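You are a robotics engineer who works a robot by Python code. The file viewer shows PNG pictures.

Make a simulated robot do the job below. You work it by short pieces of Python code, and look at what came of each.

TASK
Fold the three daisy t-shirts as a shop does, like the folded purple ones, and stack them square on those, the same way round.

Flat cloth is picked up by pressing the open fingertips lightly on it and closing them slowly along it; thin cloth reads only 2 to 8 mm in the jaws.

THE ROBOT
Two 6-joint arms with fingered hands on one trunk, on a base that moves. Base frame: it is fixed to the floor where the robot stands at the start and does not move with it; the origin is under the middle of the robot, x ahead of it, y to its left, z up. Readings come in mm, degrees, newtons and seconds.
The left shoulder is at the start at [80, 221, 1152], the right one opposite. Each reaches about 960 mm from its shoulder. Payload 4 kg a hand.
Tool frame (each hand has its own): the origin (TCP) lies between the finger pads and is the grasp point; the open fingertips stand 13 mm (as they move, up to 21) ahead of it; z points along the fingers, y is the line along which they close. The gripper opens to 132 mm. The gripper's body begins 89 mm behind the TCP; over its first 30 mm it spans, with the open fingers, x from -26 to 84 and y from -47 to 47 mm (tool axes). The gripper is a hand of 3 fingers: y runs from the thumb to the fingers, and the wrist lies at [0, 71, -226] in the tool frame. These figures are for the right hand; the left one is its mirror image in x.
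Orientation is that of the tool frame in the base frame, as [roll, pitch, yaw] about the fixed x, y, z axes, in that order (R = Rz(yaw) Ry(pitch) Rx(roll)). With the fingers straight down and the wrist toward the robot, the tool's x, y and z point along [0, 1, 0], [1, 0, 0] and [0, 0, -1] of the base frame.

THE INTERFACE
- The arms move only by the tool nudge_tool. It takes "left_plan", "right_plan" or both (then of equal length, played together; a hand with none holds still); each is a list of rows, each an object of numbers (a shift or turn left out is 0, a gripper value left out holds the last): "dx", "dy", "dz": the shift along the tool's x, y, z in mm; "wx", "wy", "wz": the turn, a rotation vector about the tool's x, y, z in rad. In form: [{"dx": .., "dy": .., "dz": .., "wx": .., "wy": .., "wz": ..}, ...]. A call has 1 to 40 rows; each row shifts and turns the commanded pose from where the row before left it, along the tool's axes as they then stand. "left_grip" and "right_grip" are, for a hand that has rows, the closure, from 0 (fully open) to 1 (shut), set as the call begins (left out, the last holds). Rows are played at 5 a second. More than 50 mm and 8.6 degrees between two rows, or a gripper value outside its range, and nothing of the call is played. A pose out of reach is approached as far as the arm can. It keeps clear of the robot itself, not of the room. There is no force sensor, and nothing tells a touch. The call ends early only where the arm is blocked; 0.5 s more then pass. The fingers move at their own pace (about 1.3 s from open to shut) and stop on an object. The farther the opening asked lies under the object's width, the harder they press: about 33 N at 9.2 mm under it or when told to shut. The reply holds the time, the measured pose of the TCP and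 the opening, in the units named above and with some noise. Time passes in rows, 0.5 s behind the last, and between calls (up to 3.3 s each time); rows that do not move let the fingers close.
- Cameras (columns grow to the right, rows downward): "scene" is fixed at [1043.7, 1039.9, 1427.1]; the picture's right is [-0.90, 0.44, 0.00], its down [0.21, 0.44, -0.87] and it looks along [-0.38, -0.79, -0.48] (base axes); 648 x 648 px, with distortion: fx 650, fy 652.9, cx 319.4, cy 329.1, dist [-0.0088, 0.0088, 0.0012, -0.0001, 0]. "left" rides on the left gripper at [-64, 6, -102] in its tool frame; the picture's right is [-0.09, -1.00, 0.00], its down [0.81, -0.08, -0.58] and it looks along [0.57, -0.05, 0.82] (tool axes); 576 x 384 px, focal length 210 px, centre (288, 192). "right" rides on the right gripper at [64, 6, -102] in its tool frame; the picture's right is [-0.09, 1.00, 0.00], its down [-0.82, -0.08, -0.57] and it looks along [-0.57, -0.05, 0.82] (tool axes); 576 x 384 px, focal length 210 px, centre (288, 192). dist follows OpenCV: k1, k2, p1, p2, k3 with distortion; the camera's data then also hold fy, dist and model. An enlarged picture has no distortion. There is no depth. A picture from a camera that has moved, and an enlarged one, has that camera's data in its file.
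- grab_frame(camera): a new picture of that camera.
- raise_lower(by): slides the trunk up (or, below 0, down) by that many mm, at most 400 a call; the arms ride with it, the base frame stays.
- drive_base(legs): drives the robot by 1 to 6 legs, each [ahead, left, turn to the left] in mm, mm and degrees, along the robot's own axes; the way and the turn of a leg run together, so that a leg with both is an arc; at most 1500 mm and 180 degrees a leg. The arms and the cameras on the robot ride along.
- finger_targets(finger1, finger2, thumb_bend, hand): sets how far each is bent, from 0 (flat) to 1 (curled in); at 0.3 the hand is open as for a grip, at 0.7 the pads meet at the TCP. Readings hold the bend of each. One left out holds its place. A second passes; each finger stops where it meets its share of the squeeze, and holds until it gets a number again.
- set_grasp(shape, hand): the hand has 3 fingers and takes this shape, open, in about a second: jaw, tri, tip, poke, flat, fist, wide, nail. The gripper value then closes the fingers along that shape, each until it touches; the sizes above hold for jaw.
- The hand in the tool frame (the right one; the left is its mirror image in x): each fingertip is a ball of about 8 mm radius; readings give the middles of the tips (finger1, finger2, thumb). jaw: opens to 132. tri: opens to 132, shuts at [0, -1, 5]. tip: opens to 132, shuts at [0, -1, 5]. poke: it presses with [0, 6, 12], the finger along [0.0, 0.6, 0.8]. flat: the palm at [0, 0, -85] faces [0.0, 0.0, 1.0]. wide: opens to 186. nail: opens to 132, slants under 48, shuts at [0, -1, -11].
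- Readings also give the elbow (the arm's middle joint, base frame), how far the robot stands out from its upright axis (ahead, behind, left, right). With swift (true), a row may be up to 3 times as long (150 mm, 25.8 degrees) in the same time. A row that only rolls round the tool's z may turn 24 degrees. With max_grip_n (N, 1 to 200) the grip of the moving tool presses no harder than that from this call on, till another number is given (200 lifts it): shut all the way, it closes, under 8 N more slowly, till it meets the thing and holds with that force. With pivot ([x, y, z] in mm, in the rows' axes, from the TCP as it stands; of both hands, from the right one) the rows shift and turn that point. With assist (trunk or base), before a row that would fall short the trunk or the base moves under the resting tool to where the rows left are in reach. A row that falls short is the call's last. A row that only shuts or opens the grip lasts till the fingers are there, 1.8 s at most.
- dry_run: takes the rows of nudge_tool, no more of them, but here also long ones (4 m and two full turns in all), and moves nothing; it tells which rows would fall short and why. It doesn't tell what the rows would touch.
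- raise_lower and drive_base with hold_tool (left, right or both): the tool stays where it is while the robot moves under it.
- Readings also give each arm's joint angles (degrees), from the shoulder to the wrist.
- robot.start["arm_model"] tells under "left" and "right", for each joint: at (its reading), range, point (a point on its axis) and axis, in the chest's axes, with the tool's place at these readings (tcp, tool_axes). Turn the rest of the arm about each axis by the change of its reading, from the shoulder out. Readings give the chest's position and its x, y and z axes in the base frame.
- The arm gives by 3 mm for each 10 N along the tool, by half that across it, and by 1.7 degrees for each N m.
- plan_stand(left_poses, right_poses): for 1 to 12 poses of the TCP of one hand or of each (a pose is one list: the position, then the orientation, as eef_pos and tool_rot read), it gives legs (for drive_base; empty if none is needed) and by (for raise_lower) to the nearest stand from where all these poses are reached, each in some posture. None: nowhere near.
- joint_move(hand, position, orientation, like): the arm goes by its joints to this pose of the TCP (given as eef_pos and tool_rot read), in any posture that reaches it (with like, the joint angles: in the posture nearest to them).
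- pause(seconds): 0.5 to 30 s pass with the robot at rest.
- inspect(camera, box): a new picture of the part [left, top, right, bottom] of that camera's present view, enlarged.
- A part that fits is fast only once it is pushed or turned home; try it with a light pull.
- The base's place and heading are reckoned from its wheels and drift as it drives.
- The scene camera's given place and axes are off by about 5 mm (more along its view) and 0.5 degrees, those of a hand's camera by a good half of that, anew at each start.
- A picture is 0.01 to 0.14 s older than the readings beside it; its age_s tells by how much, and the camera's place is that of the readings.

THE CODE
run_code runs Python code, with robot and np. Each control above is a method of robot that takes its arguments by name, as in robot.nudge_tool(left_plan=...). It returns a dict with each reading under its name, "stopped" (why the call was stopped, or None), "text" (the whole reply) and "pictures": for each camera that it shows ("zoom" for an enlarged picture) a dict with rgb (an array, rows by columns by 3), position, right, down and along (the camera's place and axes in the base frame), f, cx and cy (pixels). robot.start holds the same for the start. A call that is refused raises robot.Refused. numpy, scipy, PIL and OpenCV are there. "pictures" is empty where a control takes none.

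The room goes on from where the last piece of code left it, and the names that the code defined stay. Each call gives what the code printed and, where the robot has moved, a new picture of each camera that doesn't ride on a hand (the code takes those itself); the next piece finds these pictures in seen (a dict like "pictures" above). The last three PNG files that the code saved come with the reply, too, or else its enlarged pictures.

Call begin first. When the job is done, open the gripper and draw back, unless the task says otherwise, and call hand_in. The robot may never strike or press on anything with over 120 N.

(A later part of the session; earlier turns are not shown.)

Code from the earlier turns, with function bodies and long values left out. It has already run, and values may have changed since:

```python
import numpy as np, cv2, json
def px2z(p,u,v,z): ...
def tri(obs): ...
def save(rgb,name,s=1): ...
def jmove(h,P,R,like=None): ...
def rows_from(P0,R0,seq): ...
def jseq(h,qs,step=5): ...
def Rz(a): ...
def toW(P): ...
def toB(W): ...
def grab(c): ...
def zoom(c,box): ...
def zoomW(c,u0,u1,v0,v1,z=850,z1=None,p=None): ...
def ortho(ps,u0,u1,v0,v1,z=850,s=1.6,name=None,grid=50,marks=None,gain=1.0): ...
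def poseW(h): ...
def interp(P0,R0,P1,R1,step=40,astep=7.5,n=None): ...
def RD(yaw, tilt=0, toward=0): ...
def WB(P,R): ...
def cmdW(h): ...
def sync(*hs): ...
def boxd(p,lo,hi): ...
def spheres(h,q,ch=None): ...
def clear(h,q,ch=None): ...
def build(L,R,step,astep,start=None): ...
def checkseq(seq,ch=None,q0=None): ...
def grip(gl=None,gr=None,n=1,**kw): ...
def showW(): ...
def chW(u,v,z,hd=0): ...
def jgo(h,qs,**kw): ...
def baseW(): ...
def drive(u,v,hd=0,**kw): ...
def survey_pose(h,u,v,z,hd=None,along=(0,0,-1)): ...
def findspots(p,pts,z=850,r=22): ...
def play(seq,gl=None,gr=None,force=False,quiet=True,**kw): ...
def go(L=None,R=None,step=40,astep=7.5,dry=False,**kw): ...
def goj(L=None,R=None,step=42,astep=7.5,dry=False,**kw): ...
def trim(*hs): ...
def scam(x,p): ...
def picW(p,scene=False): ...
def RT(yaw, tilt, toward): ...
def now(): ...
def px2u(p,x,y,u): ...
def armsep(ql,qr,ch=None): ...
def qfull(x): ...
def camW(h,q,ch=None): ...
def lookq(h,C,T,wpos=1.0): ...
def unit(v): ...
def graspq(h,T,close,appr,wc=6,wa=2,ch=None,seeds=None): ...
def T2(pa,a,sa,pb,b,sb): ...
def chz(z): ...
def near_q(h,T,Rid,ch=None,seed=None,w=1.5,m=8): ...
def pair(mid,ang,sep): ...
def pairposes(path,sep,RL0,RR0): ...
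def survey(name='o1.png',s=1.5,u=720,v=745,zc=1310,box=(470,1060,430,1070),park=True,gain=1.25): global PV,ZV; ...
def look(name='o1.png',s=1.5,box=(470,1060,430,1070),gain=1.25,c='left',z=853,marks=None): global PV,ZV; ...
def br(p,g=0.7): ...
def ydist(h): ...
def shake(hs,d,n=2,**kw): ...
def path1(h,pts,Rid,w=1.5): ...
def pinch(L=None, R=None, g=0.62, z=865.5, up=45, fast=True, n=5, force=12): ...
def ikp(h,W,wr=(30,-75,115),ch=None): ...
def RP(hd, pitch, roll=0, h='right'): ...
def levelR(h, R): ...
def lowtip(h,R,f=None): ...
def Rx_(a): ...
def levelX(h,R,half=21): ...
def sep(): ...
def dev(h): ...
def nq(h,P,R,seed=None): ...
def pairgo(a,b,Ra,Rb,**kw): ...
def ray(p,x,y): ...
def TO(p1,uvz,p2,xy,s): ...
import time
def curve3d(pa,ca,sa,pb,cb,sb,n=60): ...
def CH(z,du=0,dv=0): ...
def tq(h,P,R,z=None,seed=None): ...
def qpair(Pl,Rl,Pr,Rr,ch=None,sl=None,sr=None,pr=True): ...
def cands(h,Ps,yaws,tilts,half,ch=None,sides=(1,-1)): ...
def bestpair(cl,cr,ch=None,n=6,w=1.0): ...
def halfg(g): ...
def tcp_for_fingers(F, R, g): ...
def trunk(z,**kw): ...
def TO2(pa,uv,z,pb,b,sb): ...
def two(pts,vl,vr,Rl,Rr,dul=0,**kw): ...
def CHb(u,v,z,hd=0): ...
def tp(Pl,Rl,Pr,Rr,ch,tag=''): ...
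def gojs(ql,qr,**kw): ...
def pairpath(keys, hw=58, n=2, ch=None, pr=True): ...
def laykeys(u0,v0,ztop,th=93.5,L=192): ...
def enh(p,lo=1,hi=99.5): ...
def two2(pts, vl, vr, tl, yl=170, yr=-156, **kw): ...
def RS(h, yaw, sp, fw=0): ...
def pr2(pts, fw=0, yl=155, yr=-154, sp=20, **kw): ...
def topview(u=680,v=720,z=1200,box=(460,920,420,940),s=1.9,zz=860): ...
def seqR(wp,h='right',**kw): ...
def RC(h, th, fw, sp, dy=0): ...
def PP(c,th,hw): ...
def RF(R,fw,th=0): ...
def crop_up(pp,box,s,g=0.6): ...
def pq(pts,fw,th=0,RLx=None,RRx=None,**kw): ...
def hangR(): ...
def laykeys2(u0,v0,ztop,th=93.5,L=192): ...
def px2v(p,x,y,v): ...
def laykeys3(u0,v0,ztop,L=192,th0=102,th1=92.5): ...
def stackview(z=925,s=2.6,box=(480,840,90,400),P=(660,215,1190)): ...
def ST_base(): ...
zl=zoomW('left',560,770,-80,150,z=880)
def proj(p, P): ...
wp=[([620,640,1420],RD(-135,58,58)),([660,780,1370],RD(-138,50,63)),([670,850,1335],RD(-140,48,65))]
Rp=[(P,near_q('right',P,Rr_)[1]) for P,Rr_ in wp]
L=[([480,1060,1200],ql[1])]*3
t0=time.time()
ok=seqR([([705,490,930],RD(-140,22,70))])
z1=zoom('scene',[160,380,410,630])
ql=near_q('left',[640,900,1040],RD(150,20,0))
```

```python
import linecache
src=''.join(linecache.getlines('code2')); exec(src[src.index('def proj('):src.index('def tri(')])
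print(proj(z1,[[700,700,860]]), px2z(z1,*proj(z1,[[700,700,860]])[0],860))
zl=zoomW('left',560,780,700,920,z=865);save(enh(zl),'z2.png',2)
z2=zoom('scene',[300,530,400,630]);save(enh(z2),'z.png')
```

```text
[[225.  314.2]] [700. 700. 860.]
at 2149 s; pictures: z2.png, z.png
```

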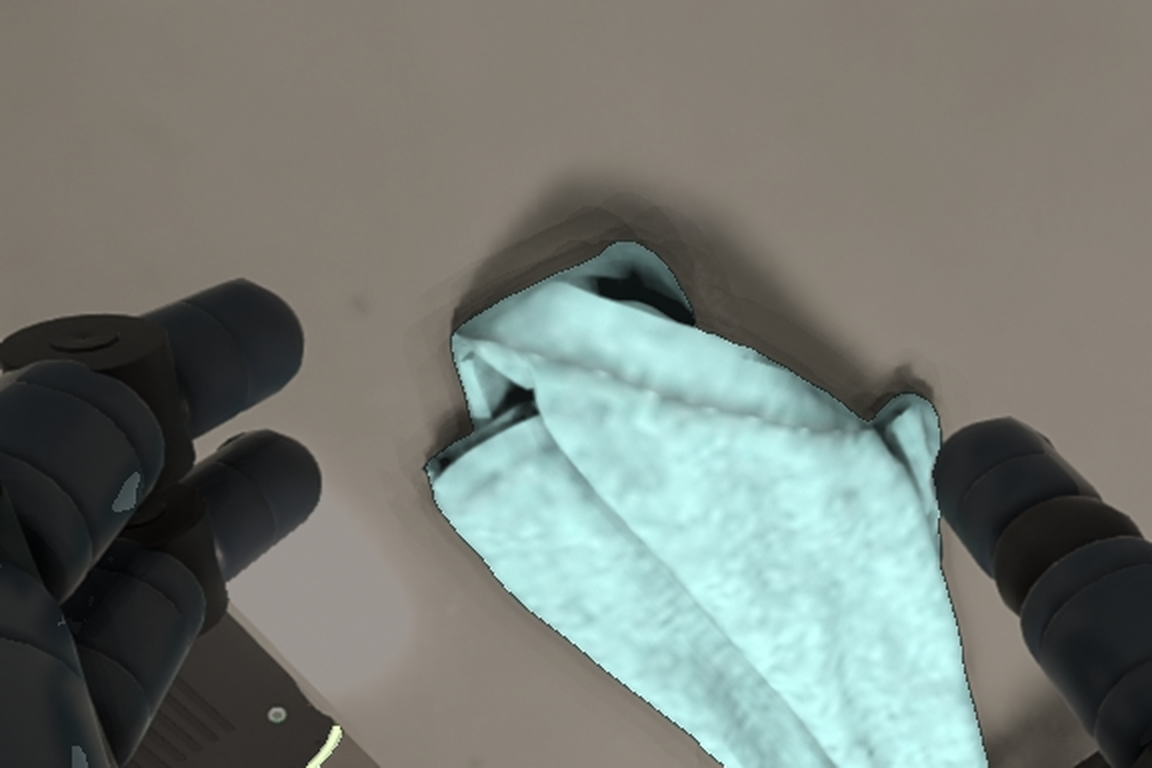

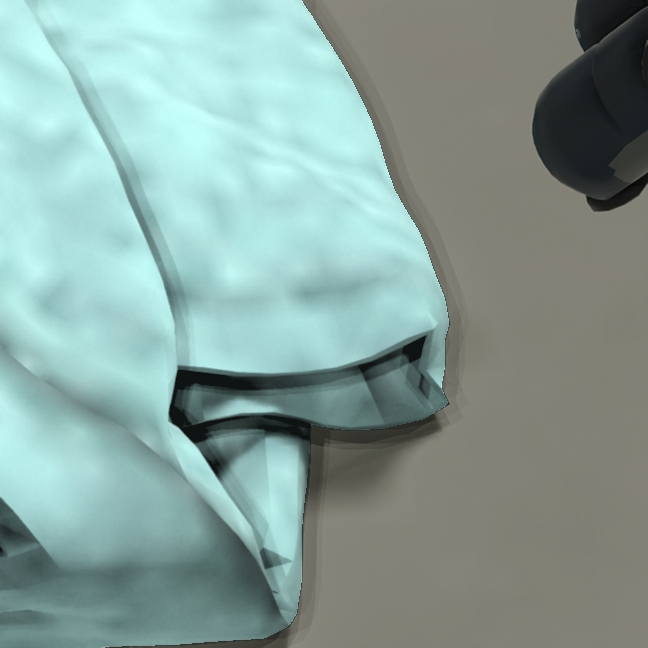

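```python
print(tri([(z2,437,325),(zl,434/2,478/2)]),tri([(z2,448,403),(zl,425/2,467/2)]),tri([(z2,178,368),(zl,540/2,416/2)]),tri([(z2,310,425),(zl,472/2,430/2)]))
for xy in [(440,505),(480,555),(520,600)]: print([np.round(px2z(zl,xy[0]/2,xy[1]/2,z)) for z in (860,875)])
```

```text
(array([592.3, 849.7, 875.9]), [4.6, 4.6]) (array([588.6, 845.5, 851.6]), [4.8, 4.8]) (array([634.6, 852. , 879.8]), [4.9, 4.9]) (array([612.2, 851.7, 859.8]), [3.9, 3.9])
[array([591., 832., 860.]), array([593., 838., 875.])]
[array([592., 805., 860.]), array([594., 813., 875.])]
[array([594., 778., 860.]), array([596., 787., 875.])]
at 2149 s; pictures: none, as the robot has not moved
```

```python
t0=time.time()
pinch(L=(600,824,RD(174),864),g=0.74,up=50,force=20)
L=[([612,830,930],RD(172)),([650,840,1030],RD(172,5,0)),([685,848,1160],RD(170,10,0)),([700,850,1280],RD(170,15,0))]
R=[([703,494,945],RD(-140,20,60)),([700,498,1000],RD(-142,18,45)),([700,502,1110],RD(-145,15,25)),([700,505,1220],RD(-148,15,0))]
go(L=L[:1],R=R[:1],step=25); print(ydist('left'))
if min(ydist('left'))>6 and go(L=L[1:],R=R[1:],dry=True): go(L=L[1:],R=R[1:])
print(ydist('left'),ydist('right'))
z1=zoom('scene',[120,130,380,560]);save(enh(z1),'z.png')
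pl=grab('left');save(br(pl,0.7),'l.png',2)
print(time.time()-t0)
```

```text
left [602.3 822.4 867.7] [21.  21.4] 4.9
[12.9  9.7]
True {'left': {'n': 11, 'err': 0.0, 'margin': (3, 10), 'clear': (81, 'thumb/shelf'), 'q': [9, 36, 0, 114, 14, -97, 169]}, 'right': {'n': 11, 'err': 0.0, 'margin': (9, 10), 'clear': (93, 'thumb/shelf'), 'q': [-14, 31, 0, 110, 9, -88, 163]}}
[11.5  9.7] [9.9 9.4]
175.90402746200562
at 2159 s; pictures: scene, z.png, l.png
```

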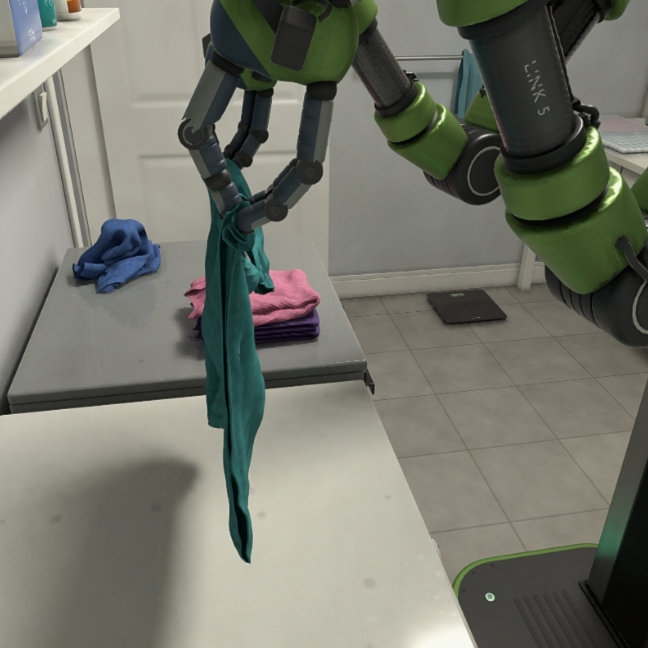

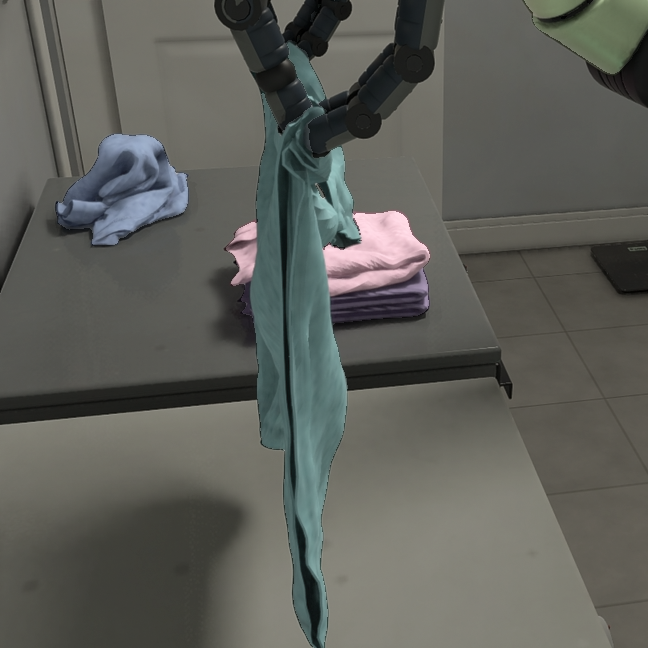

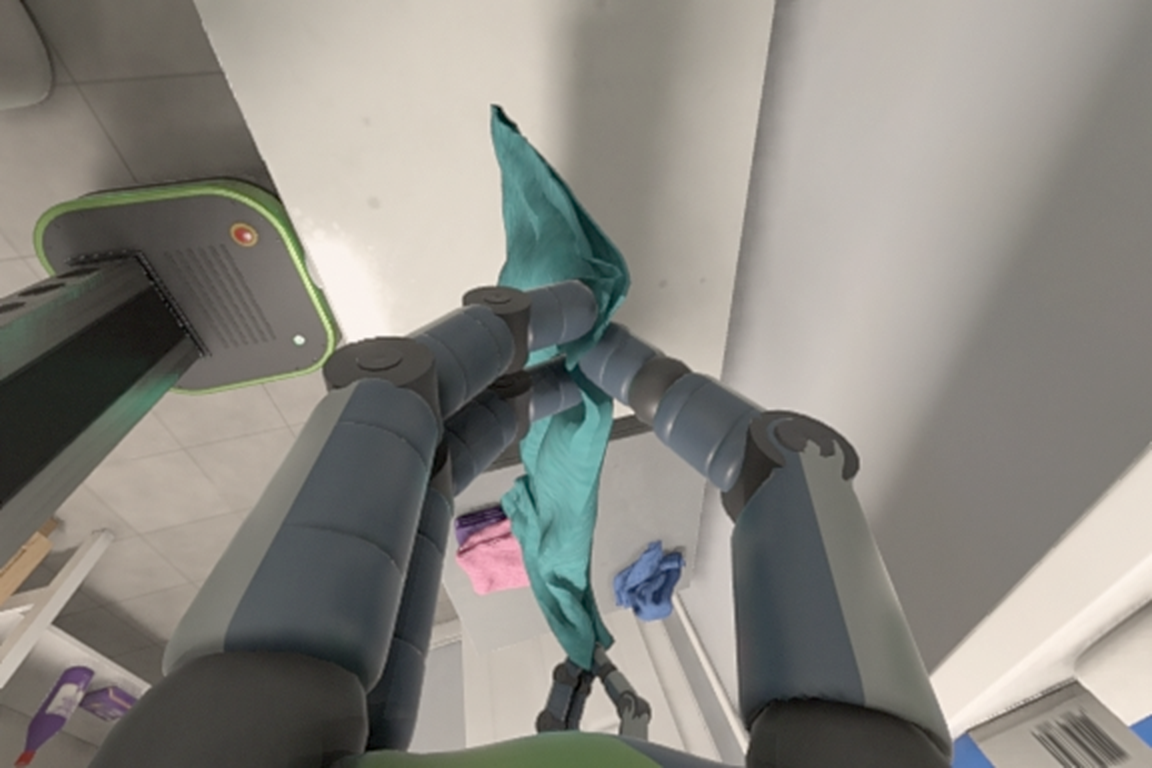

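```python
t0=time.time()
pts=[(750,1210,760,1255),(785,1195,810,1215),(800,1150,845,1175),(790,1095,830,1135),(745,1050,770,1085),(690,1000,700,1025),(640,955,630,965),(595,915,565,912),(580,898,535,888)]
tl=[18,25,30,28,22,16,12,6,2]
if two2(pts,850,507,tl,yr=-148,dry=True):
    pass
```

```text
False {'left': {'n': 20, 'err': 0.0, 'margin': (4, 0), 'clear': (5, 'hand/shelf'), 'q': [12, -7, 0, 104, 17, -59, 155]}, 'right': {'n': 20, 'err': 0.0, 'margin': (10, 0), 'clear': (37, 'cam/shelf'), 'q': [-17, 3, 0, 95, 11, -58, 162]}}
at 2159 s; pictures: none, as the robot has not moved
```

```python
t0=time.time()
pts=[(750,1210,750,1250),(785,1190,790,1205),(800,1145,830,1165),(790,1095,820,1130),(745,1050,765,1083),(690,1000,695,1023),(640,955,625,963),(595,915,562,912),(580,898,532,888)]
tl=[18,27,32,28,22,16,12,6,2]
ok=two2(pts,860,517,tl,yr=-147,dry=True)
if ok:
    two2(pts,860,517,tl,yr=-147)
    z1=zoom('scene',[160,360,480,648]);save(enh(z1),'z.png',1.5)
print(time.time()-t0)
```

```text
True {'left': {'n': 20, 'err': 0.0, 'margin': (5, 0), 'clear': (27, 'hand/shelf'), 'q': [14, -7, 0, 105, 18, -59, 153]}, 'right': {'n': 20, 'err': 0.0, 'margin': (10, 0), 'clear': (41, 'cam/shelf'), 'q': [-18, 4, 0, 95, 11, -58, 162]}}
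138.76335453987122
at 2164 s; pictures: scene, z.png
```

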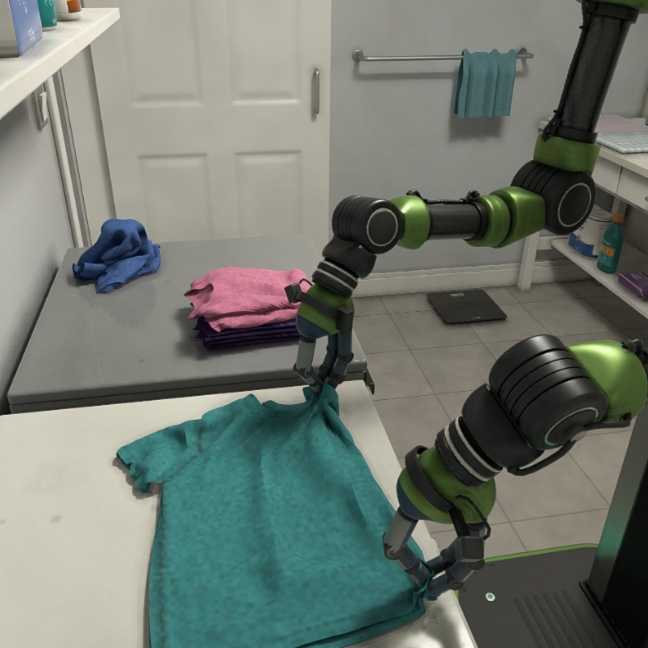

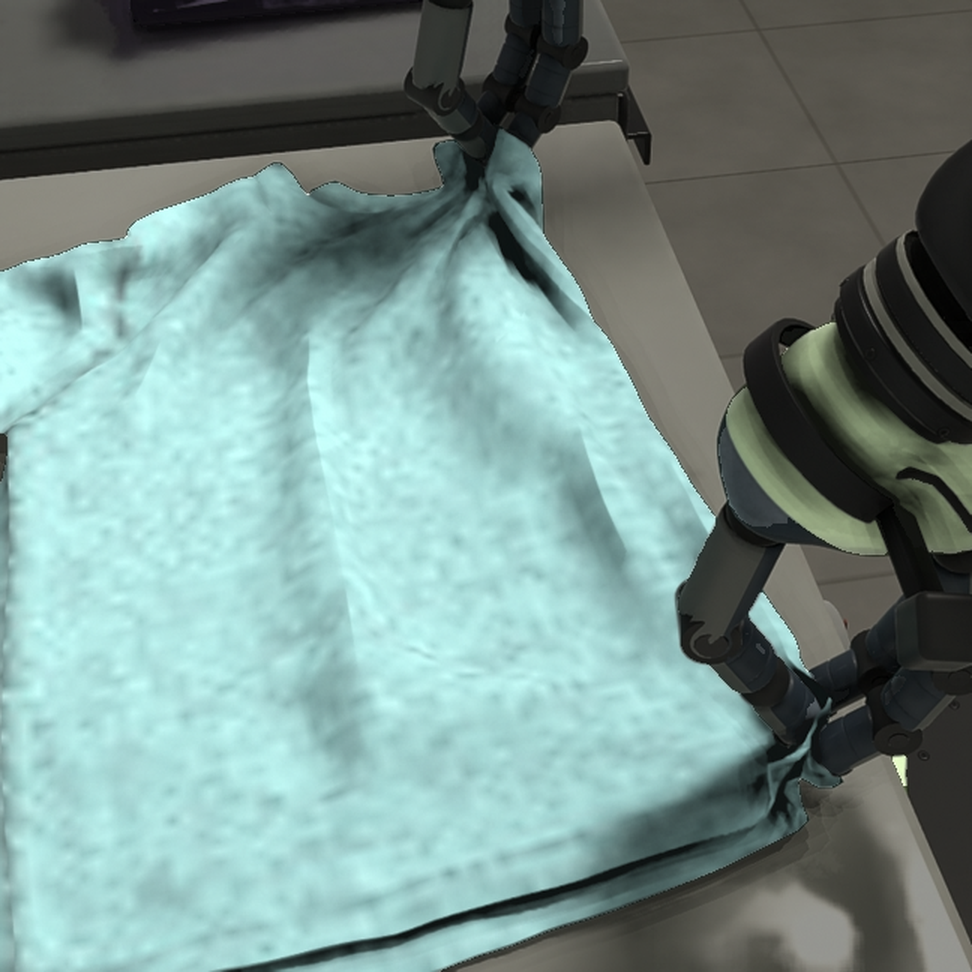

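```python
t0=time.time()
grip(gl=0.72,n=2)
go(L=[([528,862,940],RD(170,2,0)),([560,860,1030],RD(160,10,0))],step=45)
ql=near_q('left',[680,760,1200],RD(100,35,0))
gojs(ql[0],None,gl=0.0) if False else None
A=ql[1]
if go(L=[([620,820,1130],RD(130,22,0)),([680,760,1200],A)],dry=True): go(L=[([620,820,1130],RD(130,22,0)),([680,760,1200],A)],step=48,astep=8.3,gl=0.0)
look('o1.png',1.9,(460,920,420,940),z=857)
print(time.time()-t0)
```

```text
True {'left': {'n': 10, 'err': 0.0, 'margin': (18, 9), 'clear': (131, 'cam/shelf'), 'q': [5, 20, 0, 119, 43, -97, 105]}}
136.47167325019836
at 2169 s; pictures: scene, o1.png
```

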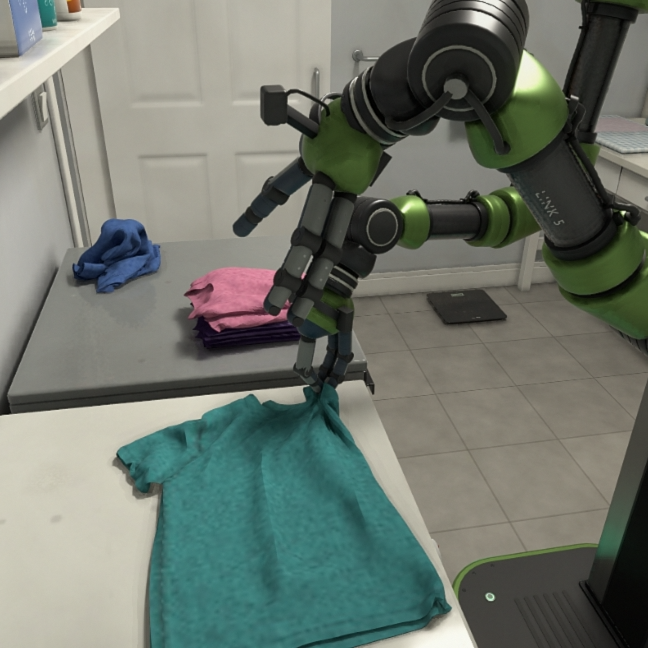

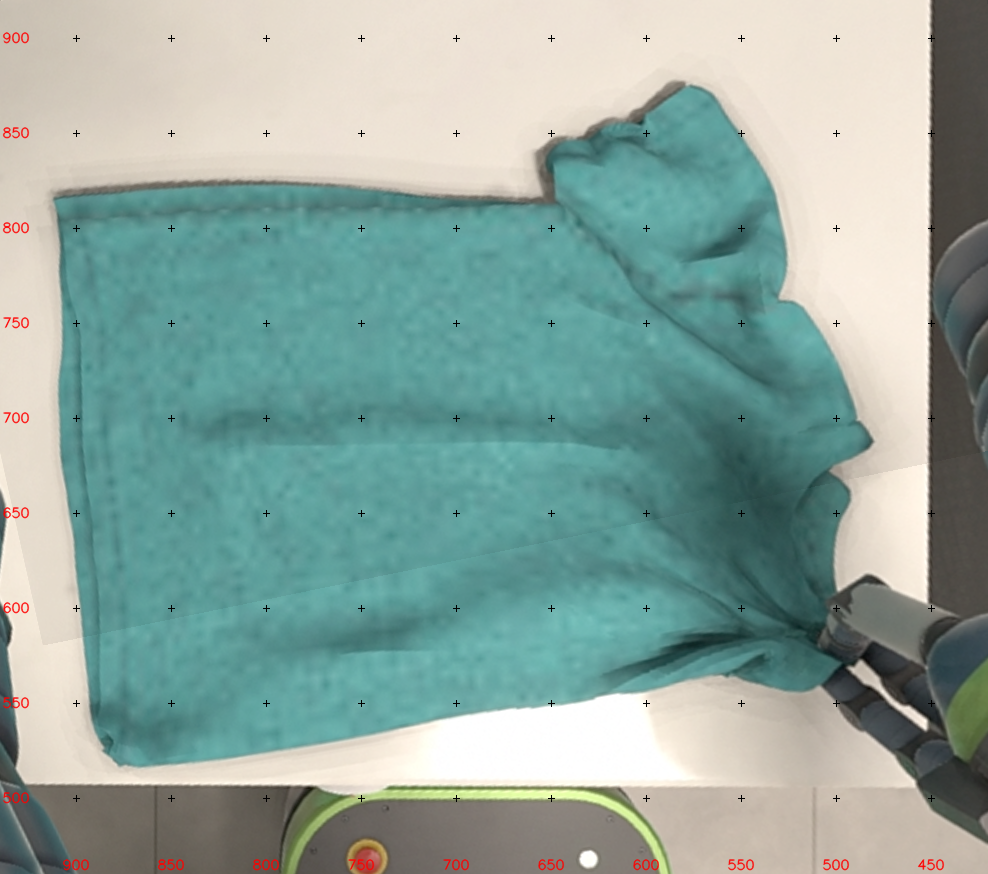

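```python
t0=time.time()
go(L=[([620,830,1080],RD(135,18,0)),([587,861,920],RD(171))],step=48,astep=8.3,gl=0.75)
go(L=([587,861,864],RD(171)),step=20)
grip(gl=1.0,n=4,max_grip_n=20);print(ydist('left'))
pts=[(585,925,590,910),(610,1005,612,1000),(625,1110,625,1110),(600,1195,600,1195),(570,1222,570,1222)]
tl=[2,5,12,20,24]
if two2(pts,863,514,tl,yl=170,yr=-147,dry=True): two2(pts,863,514,tl,yl=170,yr=-147)
print(ydist('left'),ydist('right'))
z1=zoom('scene',[240,140,600,560]);save(enh(z1),'z.png')
pl=grab('left');save(br(pl,0.7),'l.png',2)
print(time.time()-t0)
```

```text
[21.4 24.1]
True {'left': {'n': 13, 'err': 0.0, 'margin': (6, 12), 'clear': (71, 'fing/tops'), 'q': [16, 10, 0, 141, 21, -89, 165]}, 'right': {'n': 13, 'err': 0.0, 'margin': (7, 9), 'clear': (95, 'fing/tops'), 'q': [-23, 13, 0, 137, 1, -89, 165]}}
[12.3 12.4] [9.1 9.4]
339.2245829105377
at 2180 s; pictures: scene, z.png, l.png
```

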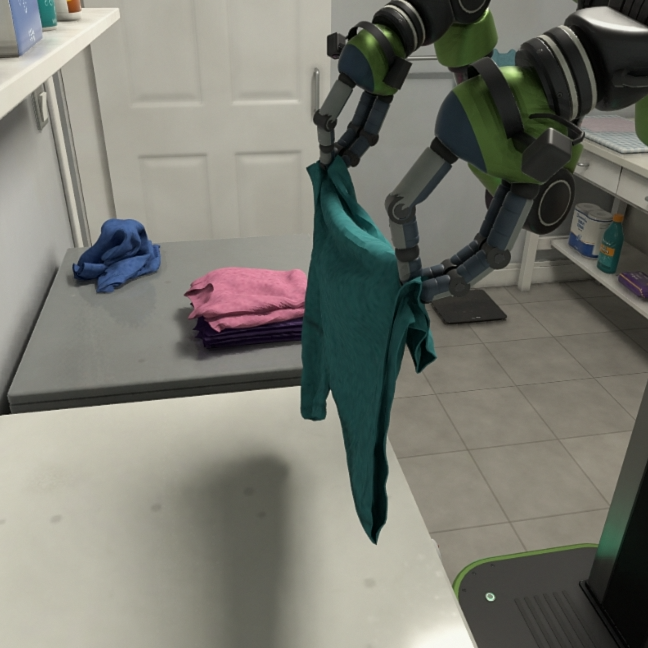

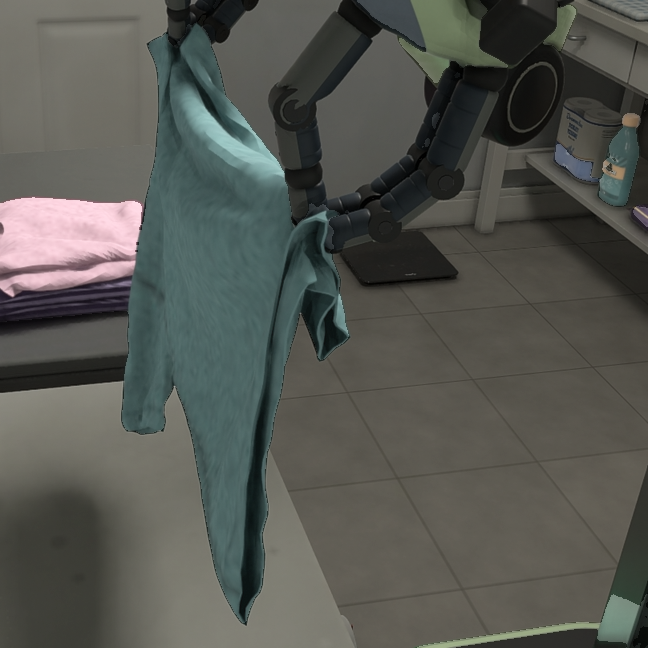

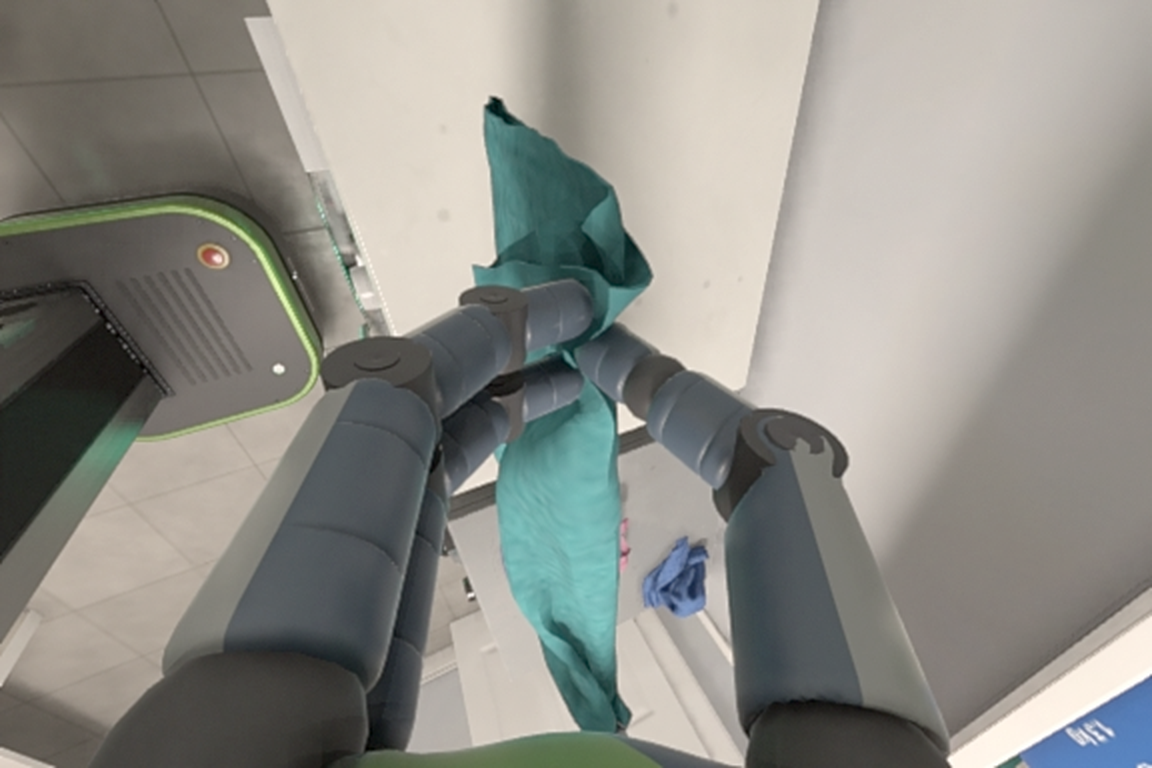

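```python
t0=time.time()
P=[(548,1205),(558,1175),(598,1126),(650,1072),(708,1028),(765,1018),(815,1018)]
pts=[(u,z,u,z) for u,z in P]; tl=list(np.linspace(24,12,7))
if two2(pts,874,504,tl,yl=170,yr=-148,dry=True): two2(pts,874,504,tl,yl=170,yr=-148,step=48)
print(ydist('left'),ydist('right'))
pl=grab('left');save(br(pl,0.7),'l.png',2)
pr_=grab('right');save(br(pr_,0.7),'r.png',2)
print(time.time()-t0)
```

```text
True {'left': {'n': 12, 'err': 0.0, 'margin': (4, 0), 'clear': (93, 'wrist/shelf'), 'q': [9, 34, 0, 69, 17, -53, 156]}, 'right': {'n': 12, 'err': 0.0, 'margin': (6, 0), 'clear': (84, 'wrist/shelf'), 'q': [-11, 36, 0, 64, 15, -52, 153]}}
[12.3 12.4] [9.1 9.4]
121.7385139465332
at 2185 s; pictures: scene, l.png, r.png
```

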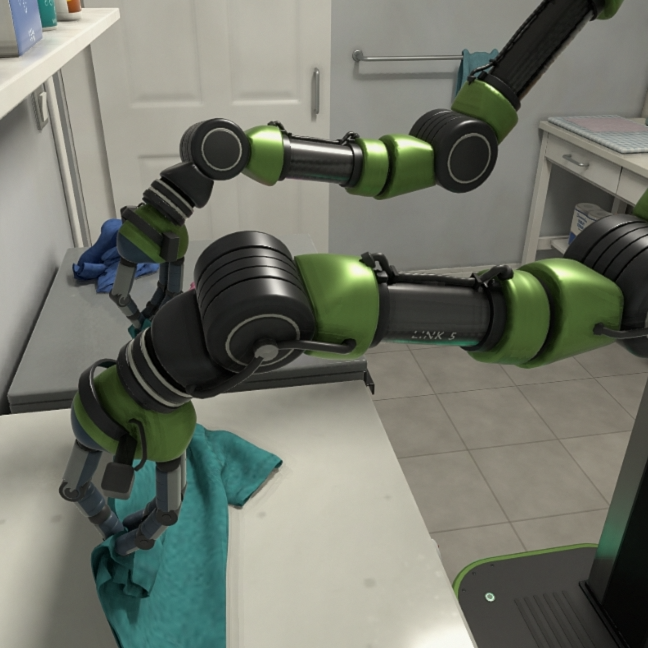

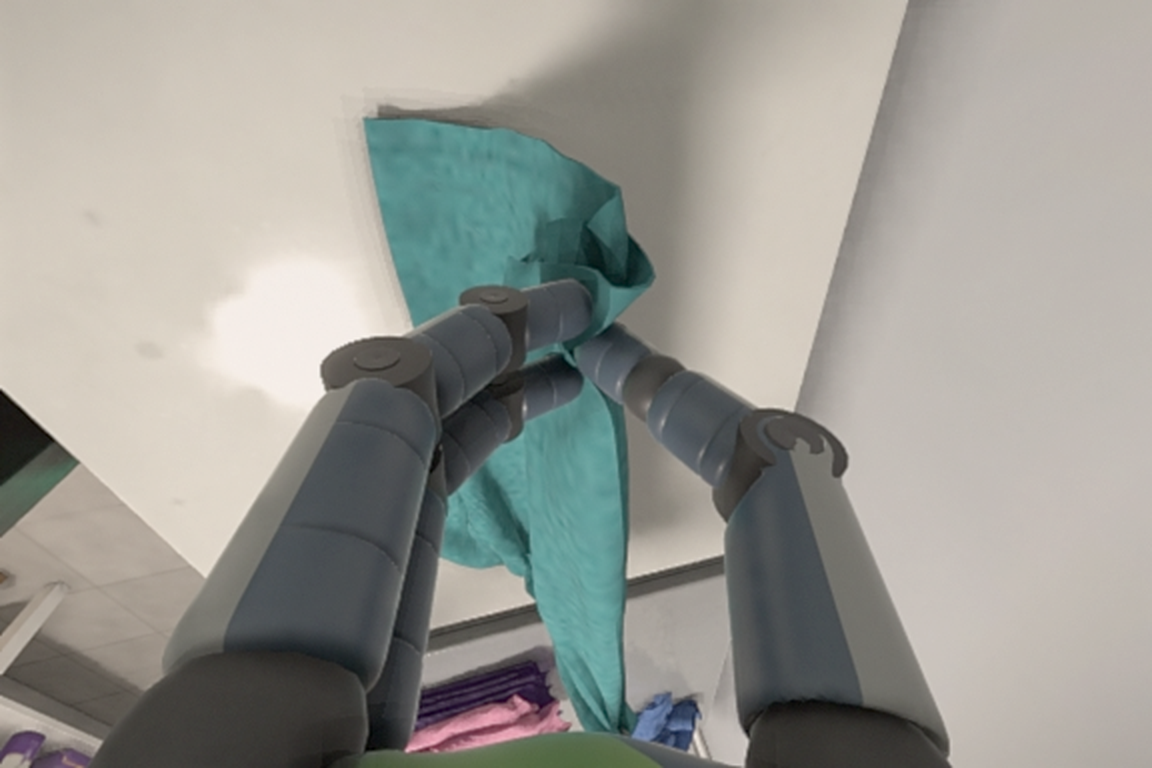

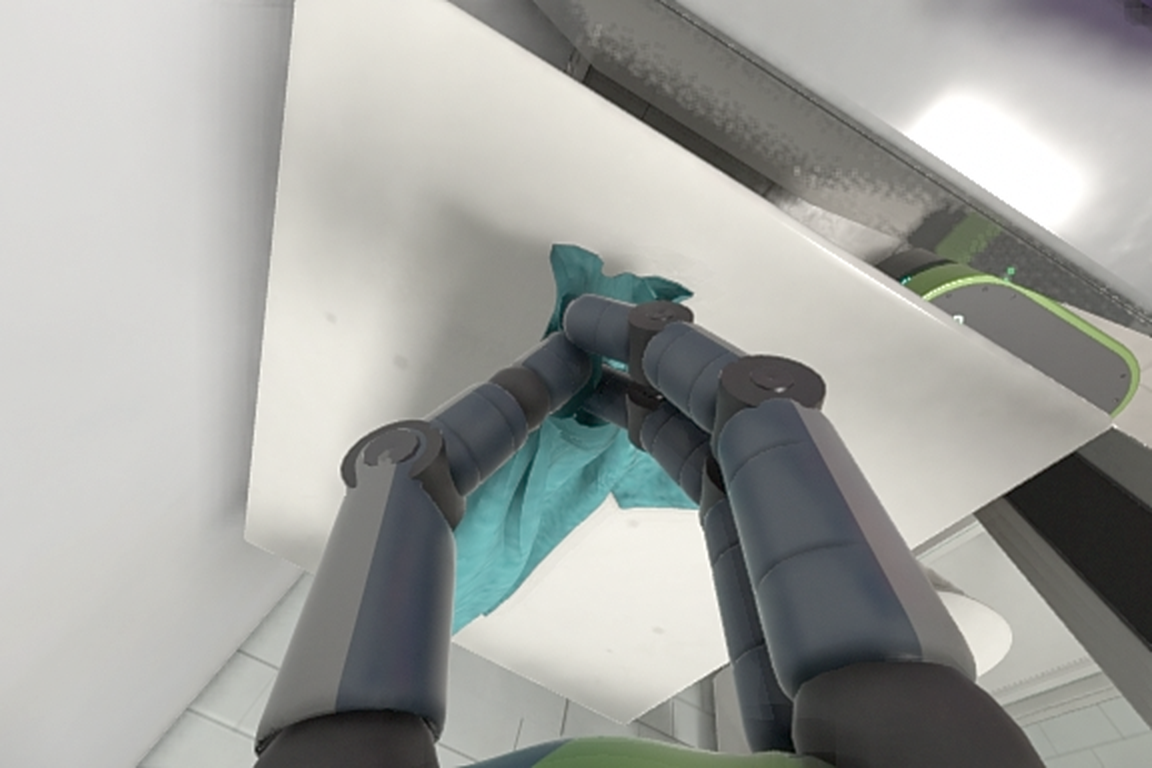

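```python
p=grab('scene')
for xy in [(229,502),(226,570),(226,645),(283,461),(241,508),(225,431)]: print(np.round(px2z(p,*xy,855)))
print('left',np.round(px2z(pl,365/2,118/2,855)),np.round(px2z(pl,410/2,325/2,855)))
print('right',np.round(px2z(pr_,612/2,493/2,855)),np.round(px2z(pr_,487/2,613/2,855)),np.round(px2z(pr_,693/2,294/2,860)))
z1=zoom('scene',[70,400,310,648]);save(enh(z1),'z.png')
```

```text
[721. 692. 855.]
[731. 794. 855.]
[735. 884. 855.]
[647. 629. 855.]
[708. 705. 855.]
[719. 552. 855.]
left [749. 935. 855.] [736. 822. 855.]
right [725. 684. 855.] [749. 932. 855.] [769. 507. 860.]
at 2185 s; pictures: z.png
```

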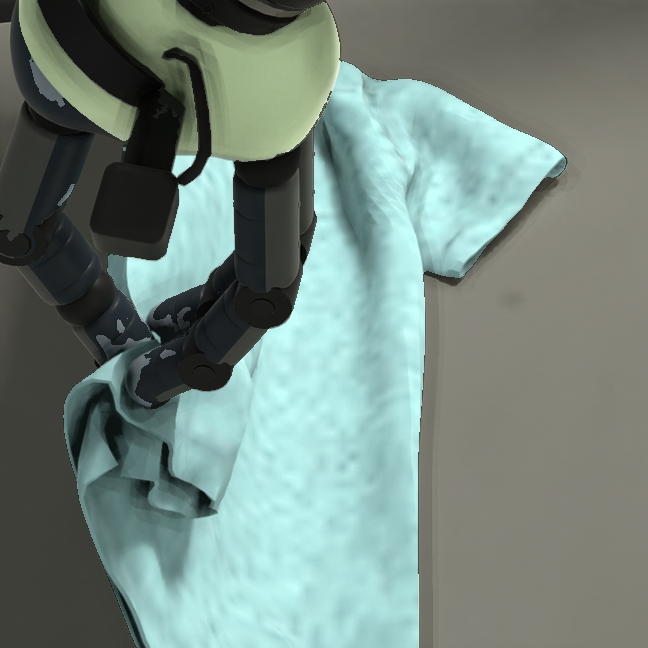

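```python
t0=time.time()
Rk=[(802,507,1012),(756,514,997),(712,523,963),(679,531,929),(660,537,904),(648,540,888)]
Lk=[(828,879,992),(792,886,977),(753,894,951),(722,902,921),(704,907,900),(693,910,887)]
tl=list(np.linspace(14,32,6))
L=[(p,RD(168,t,0)) for p,t in zip(Lk,tl)];R=[(p,RD(-145,t,0)) for p,t in zip(Rk,tl)]
if go(L=L,R=R,dry=True):
    go(L=L,R=R,step=35)
    grip(gl=0.74,gr=0.74,n=2)
    L=[(np.array(Lk[-1])+d,RD(168,t,0)) for d,t in (([-14,0,17],32),([-34,0,58],30),([-50,-10,115],25))]
    R=[(np.array(Rk[-1])+d,RD(-145,t,0)) for d,t in (([-14,0,17],32),([-34,0,58],30),([-50,-10,115],25))]
    go(L=L,R=R,step=48)
    topview(u=700,v=740,box=(500,960,440,980))
print(time.time()-t0)
```

```text
True {'left': {'n': 9, 'err': 0.0, 'margin': (22, 0), 'clear': (40, 'fing/tops'), 'q': [19, 5, 0, 80, 61, -29, 107]}, 'right': {'n': 9, 'err': 0.0, 'margin': (13, 8), 'clear': (44, 'fing/tops'), 'q': [-23, 1, 0, 86, 2, -19, 159]}}
sep (258, 'hand/hand')
145.2436602115631
at 2193 s; pictures: scene, o1.png
```

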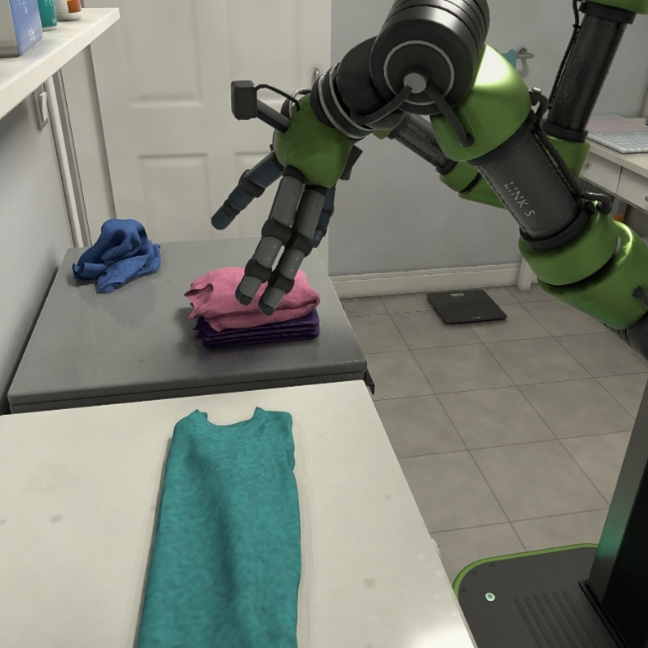

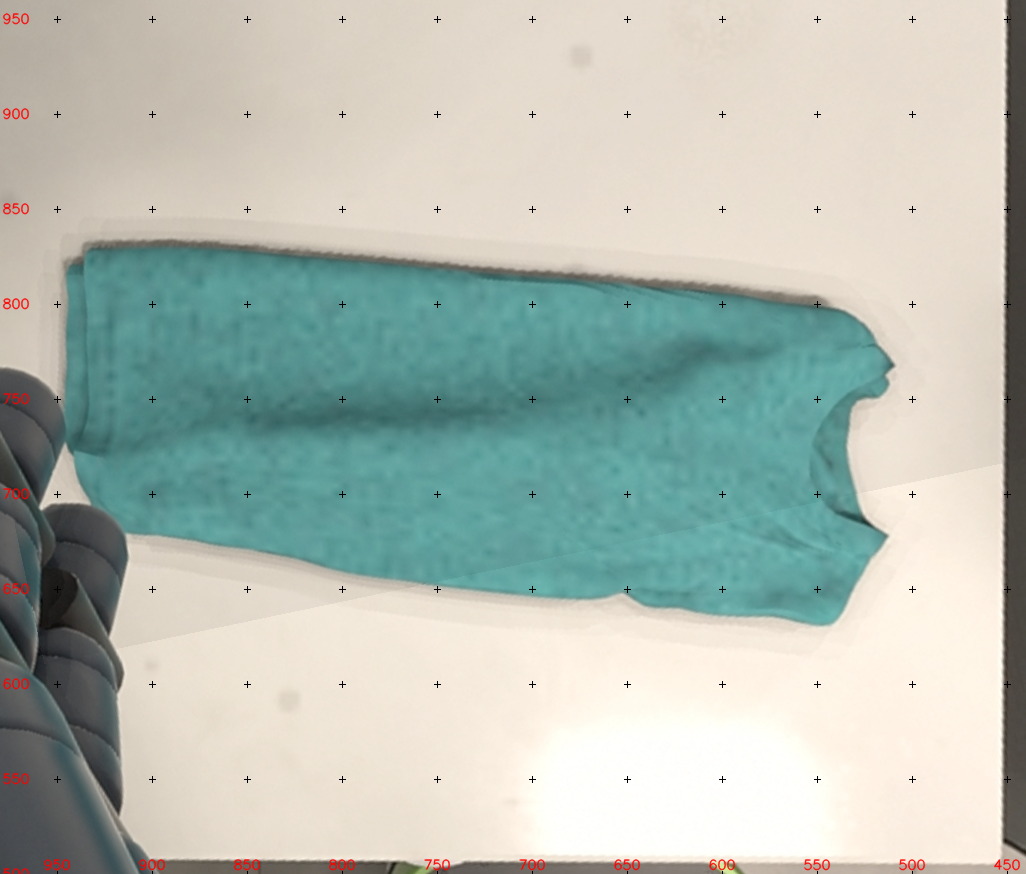

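```python
Rl1=RD(88,-3,0); Rr1,dep=levelX('right',RD(-85,36,3),half=34)
print('pick');pairpath([(733,734,866,-6,Rl1,Rr1),(733,734,910,-6,Rl1,Rr1)],hw=48,ch=CH(1400,50,0))
print('mid');pairpath([(733,734,960,-6,Rl1,Rr1),(733,734,990,-6,Rl1,Rr1)],hw=48,ch=CH(1500,50,0))
print('top');pairpath([(733,734,1026,-6,Rl1,Rr1),(720,730,1026,-4,RD(92,2,0),RD(-80,38,8)),(700,720,1070,0,RD(97,3,0),RD(-76,39,10)),(690,705,1105,10,RD(104,4,0),RD(-70,40,14))],hw=48,ch=CH(1560,50,0))
```

```text
pick
(733, 734, 866, -6) L [  1  42  45  40 -92  88] e0 a0 (51, 'fing/tops') R [-42  20  76  10 -50 112] e0 a0 (37, 'thumb/tops') (4, 'fore/wrist')
(733, 734, 910, -6) L [  1  41  54  40 -98  93] e0 a0 (95, 'fing/tops') R [-42  20  83   9 -57 114] e0 a0 (81, 'thumb/tops') (-13, 'fore/wrist')
mid
(733, 734, 960, -6) L [  1  42  43  40 -91  87] e0 a0 (72, 'wrist/shelf') R [-42  20  75  10 -49 112] e0 a0 (131, 'thumb/tops') (7, 'fore/wrist')
(733, 734, 990, -6) L [  1  41  50  40 -95  91] e0 a0 (43, 'wrist/shelf') R [-42  20  80   9 -54 113] e0 a0 (161, 'thumb/tops') (-7, 'fore/wrist')
top
(733, 734, 1026, -6) L [  1  42  45  40 -92  88] e0 a0 (10, 'wrist/shelf') R [-42  20  76  10 -50 112] e0 a0 (197, 'thumb/tops') (4, 'fore/wrist')
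(720, 730, 1026, -4) L [  0  33  60  40 -90  92] e0 a0 (31, 'wrist/shelf') R [-38  14  82  25 -50  96] e0 a0 (199, 'fing/tops') (18, 'hand/cam')
(700, 720, 1070, 0) L [  0  28  76  40 -94 103] e0 a0 (35, 'wrist/shelf') R [-38  11  94  24 -59  96] e0 a0 (203, 'cam/shelf') (18, 'hand/cam')
(690, 705, 1105, 10) L [ -1  26  86  38 -94 113] e0 a0 (54, 'wrist/shelf') R [-35   9 102  28 -68  90] e0 a0 (197, 'cam/shelf') (19, 'hand/cam')
at 2193 s; pictures: none, as the robot has not moved
```

```python
t0=time.time()
trunk(1400)
def presspose(c,th,dl=110,dr=113,zl=869,zr=870):
    a=np.radians(90+th);d=np.array([np.cos(a),np.sin(a)])
    return ([*(np.array(c)+dl*d),zl],RD(90+th)),([*(np.array(c)-dr*d),zr],RD(-90+th))
keysP=[((735,733),-6),((703,710),2),((672,687),10)]
PLs=[];PRs=[]
for c,th in keysP:
    l,r=presspose(c,th);PLs.append(l);PRs.append(r)
    a=near_q('left',*l);b=near_q('right',*r)
    print(np.round(l[0]),np.round(a[0]),round(a[2]),round(a[3]),clear('left',a[0]),np.round(r[0]),np.round(b[0]),round(b[2]),round(b[3]),clear('right',b[0]),armsep(a[0],b[0]))
```

```text
[746. 842. 869.] [ 11.  48.   0.  35.  38. -95.  73.] 0 0 (54, 'fing/tops') [723. 621. 870.] [-19.  43.   0.  44.  38. -72. 108.] 0 0 (55, 'fing/tops') (89, 'thumb/thumb')
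[699. 820. 869.] [ 10.  33.   0.  62.  40. -99.  87.] 0 0 (54, 'fing/tops') [707. 597. 870.] [-17.  39.   0.  51.  39. -81. 102.] 0 0 (55, 'fing/tops') (89, 'thumb/thumb')
[653. 795. 869.] [  8.  22.   0.  79.  40. -97.  99.] 0 0 (54, 'fing/tops') [692. 576. 870.] [-15.  37.   0.  55.  40. -88.  95.] 0 0 (55, 'fing/tops') (89, 'thumb/thumb')
at 2195 s; pictures: scene
```

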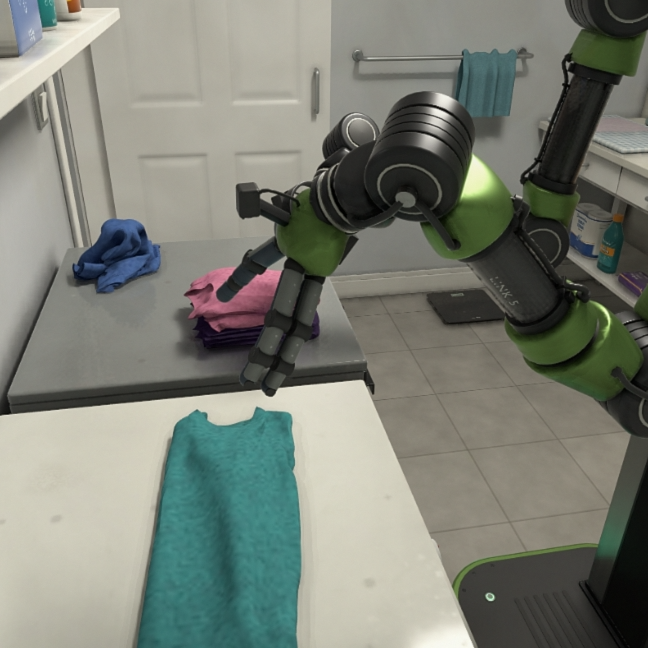

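```python
t0=time.time()
up=lambda w,d:([w[0][0],w[0][1],w[0][2]+d],w[1])
ql=near_q('left',*up(PLs[0],70));qr=near_q('right',*up(PRs[0],70))
qm=near_q('right',[620,480,1030],RD(-110,15,20)); qlm=near_q('left',[700,860,1030],RD(90,15,0))
gojs(qlm[0],qm[0],gl=0.0,gr=0.05)
gojs(ql[0],qr[0])
go(L=[up(PLs[0],15),PLs[0]],R=[up(PRs[0],15),PRs[0]],step=30)
showW()
go(L=PLs[1:],R=PRs[1:],step=22)
go(L=up(PLs[-1],80),R=up(PRs[-1],80),step=40)
ql=near_q('left',[660,720,1150],RD(100,35,0)); qr=near_q('right',[600,450,1030],RD(-100,20,20))
gojs(ql[0],qr[0],gl=0.0,gr=0.59)
look('o1.png',1.9,(480,860,430,950),z=860)
print(time.time()-t0)
```

```text
sep (261, 'thumb/thumb')
sep (89, 'thumb/thumb')
left [747.4 841.1 870. ] cmd [746.5 842.4 869. ] yaw 84 z [   0.    0. -100.] gap 130.8 q [ 11.  47.  37.  38. -96.  73.]
right [722.2 621.5 870.5] cmd [723.2 620.6 870. ] yaw -96 z [   0.   -0. -100.] gap 125.5 q [-19.  42.  47.  38. -74. 108.]
t 2199.8 base [ 47.6 571.9] -0.1 chest z 1399.1
sep (88, 'thumb/thumb')
153.37226104736328
at 2205 s; pictures: scene, o1.png
```

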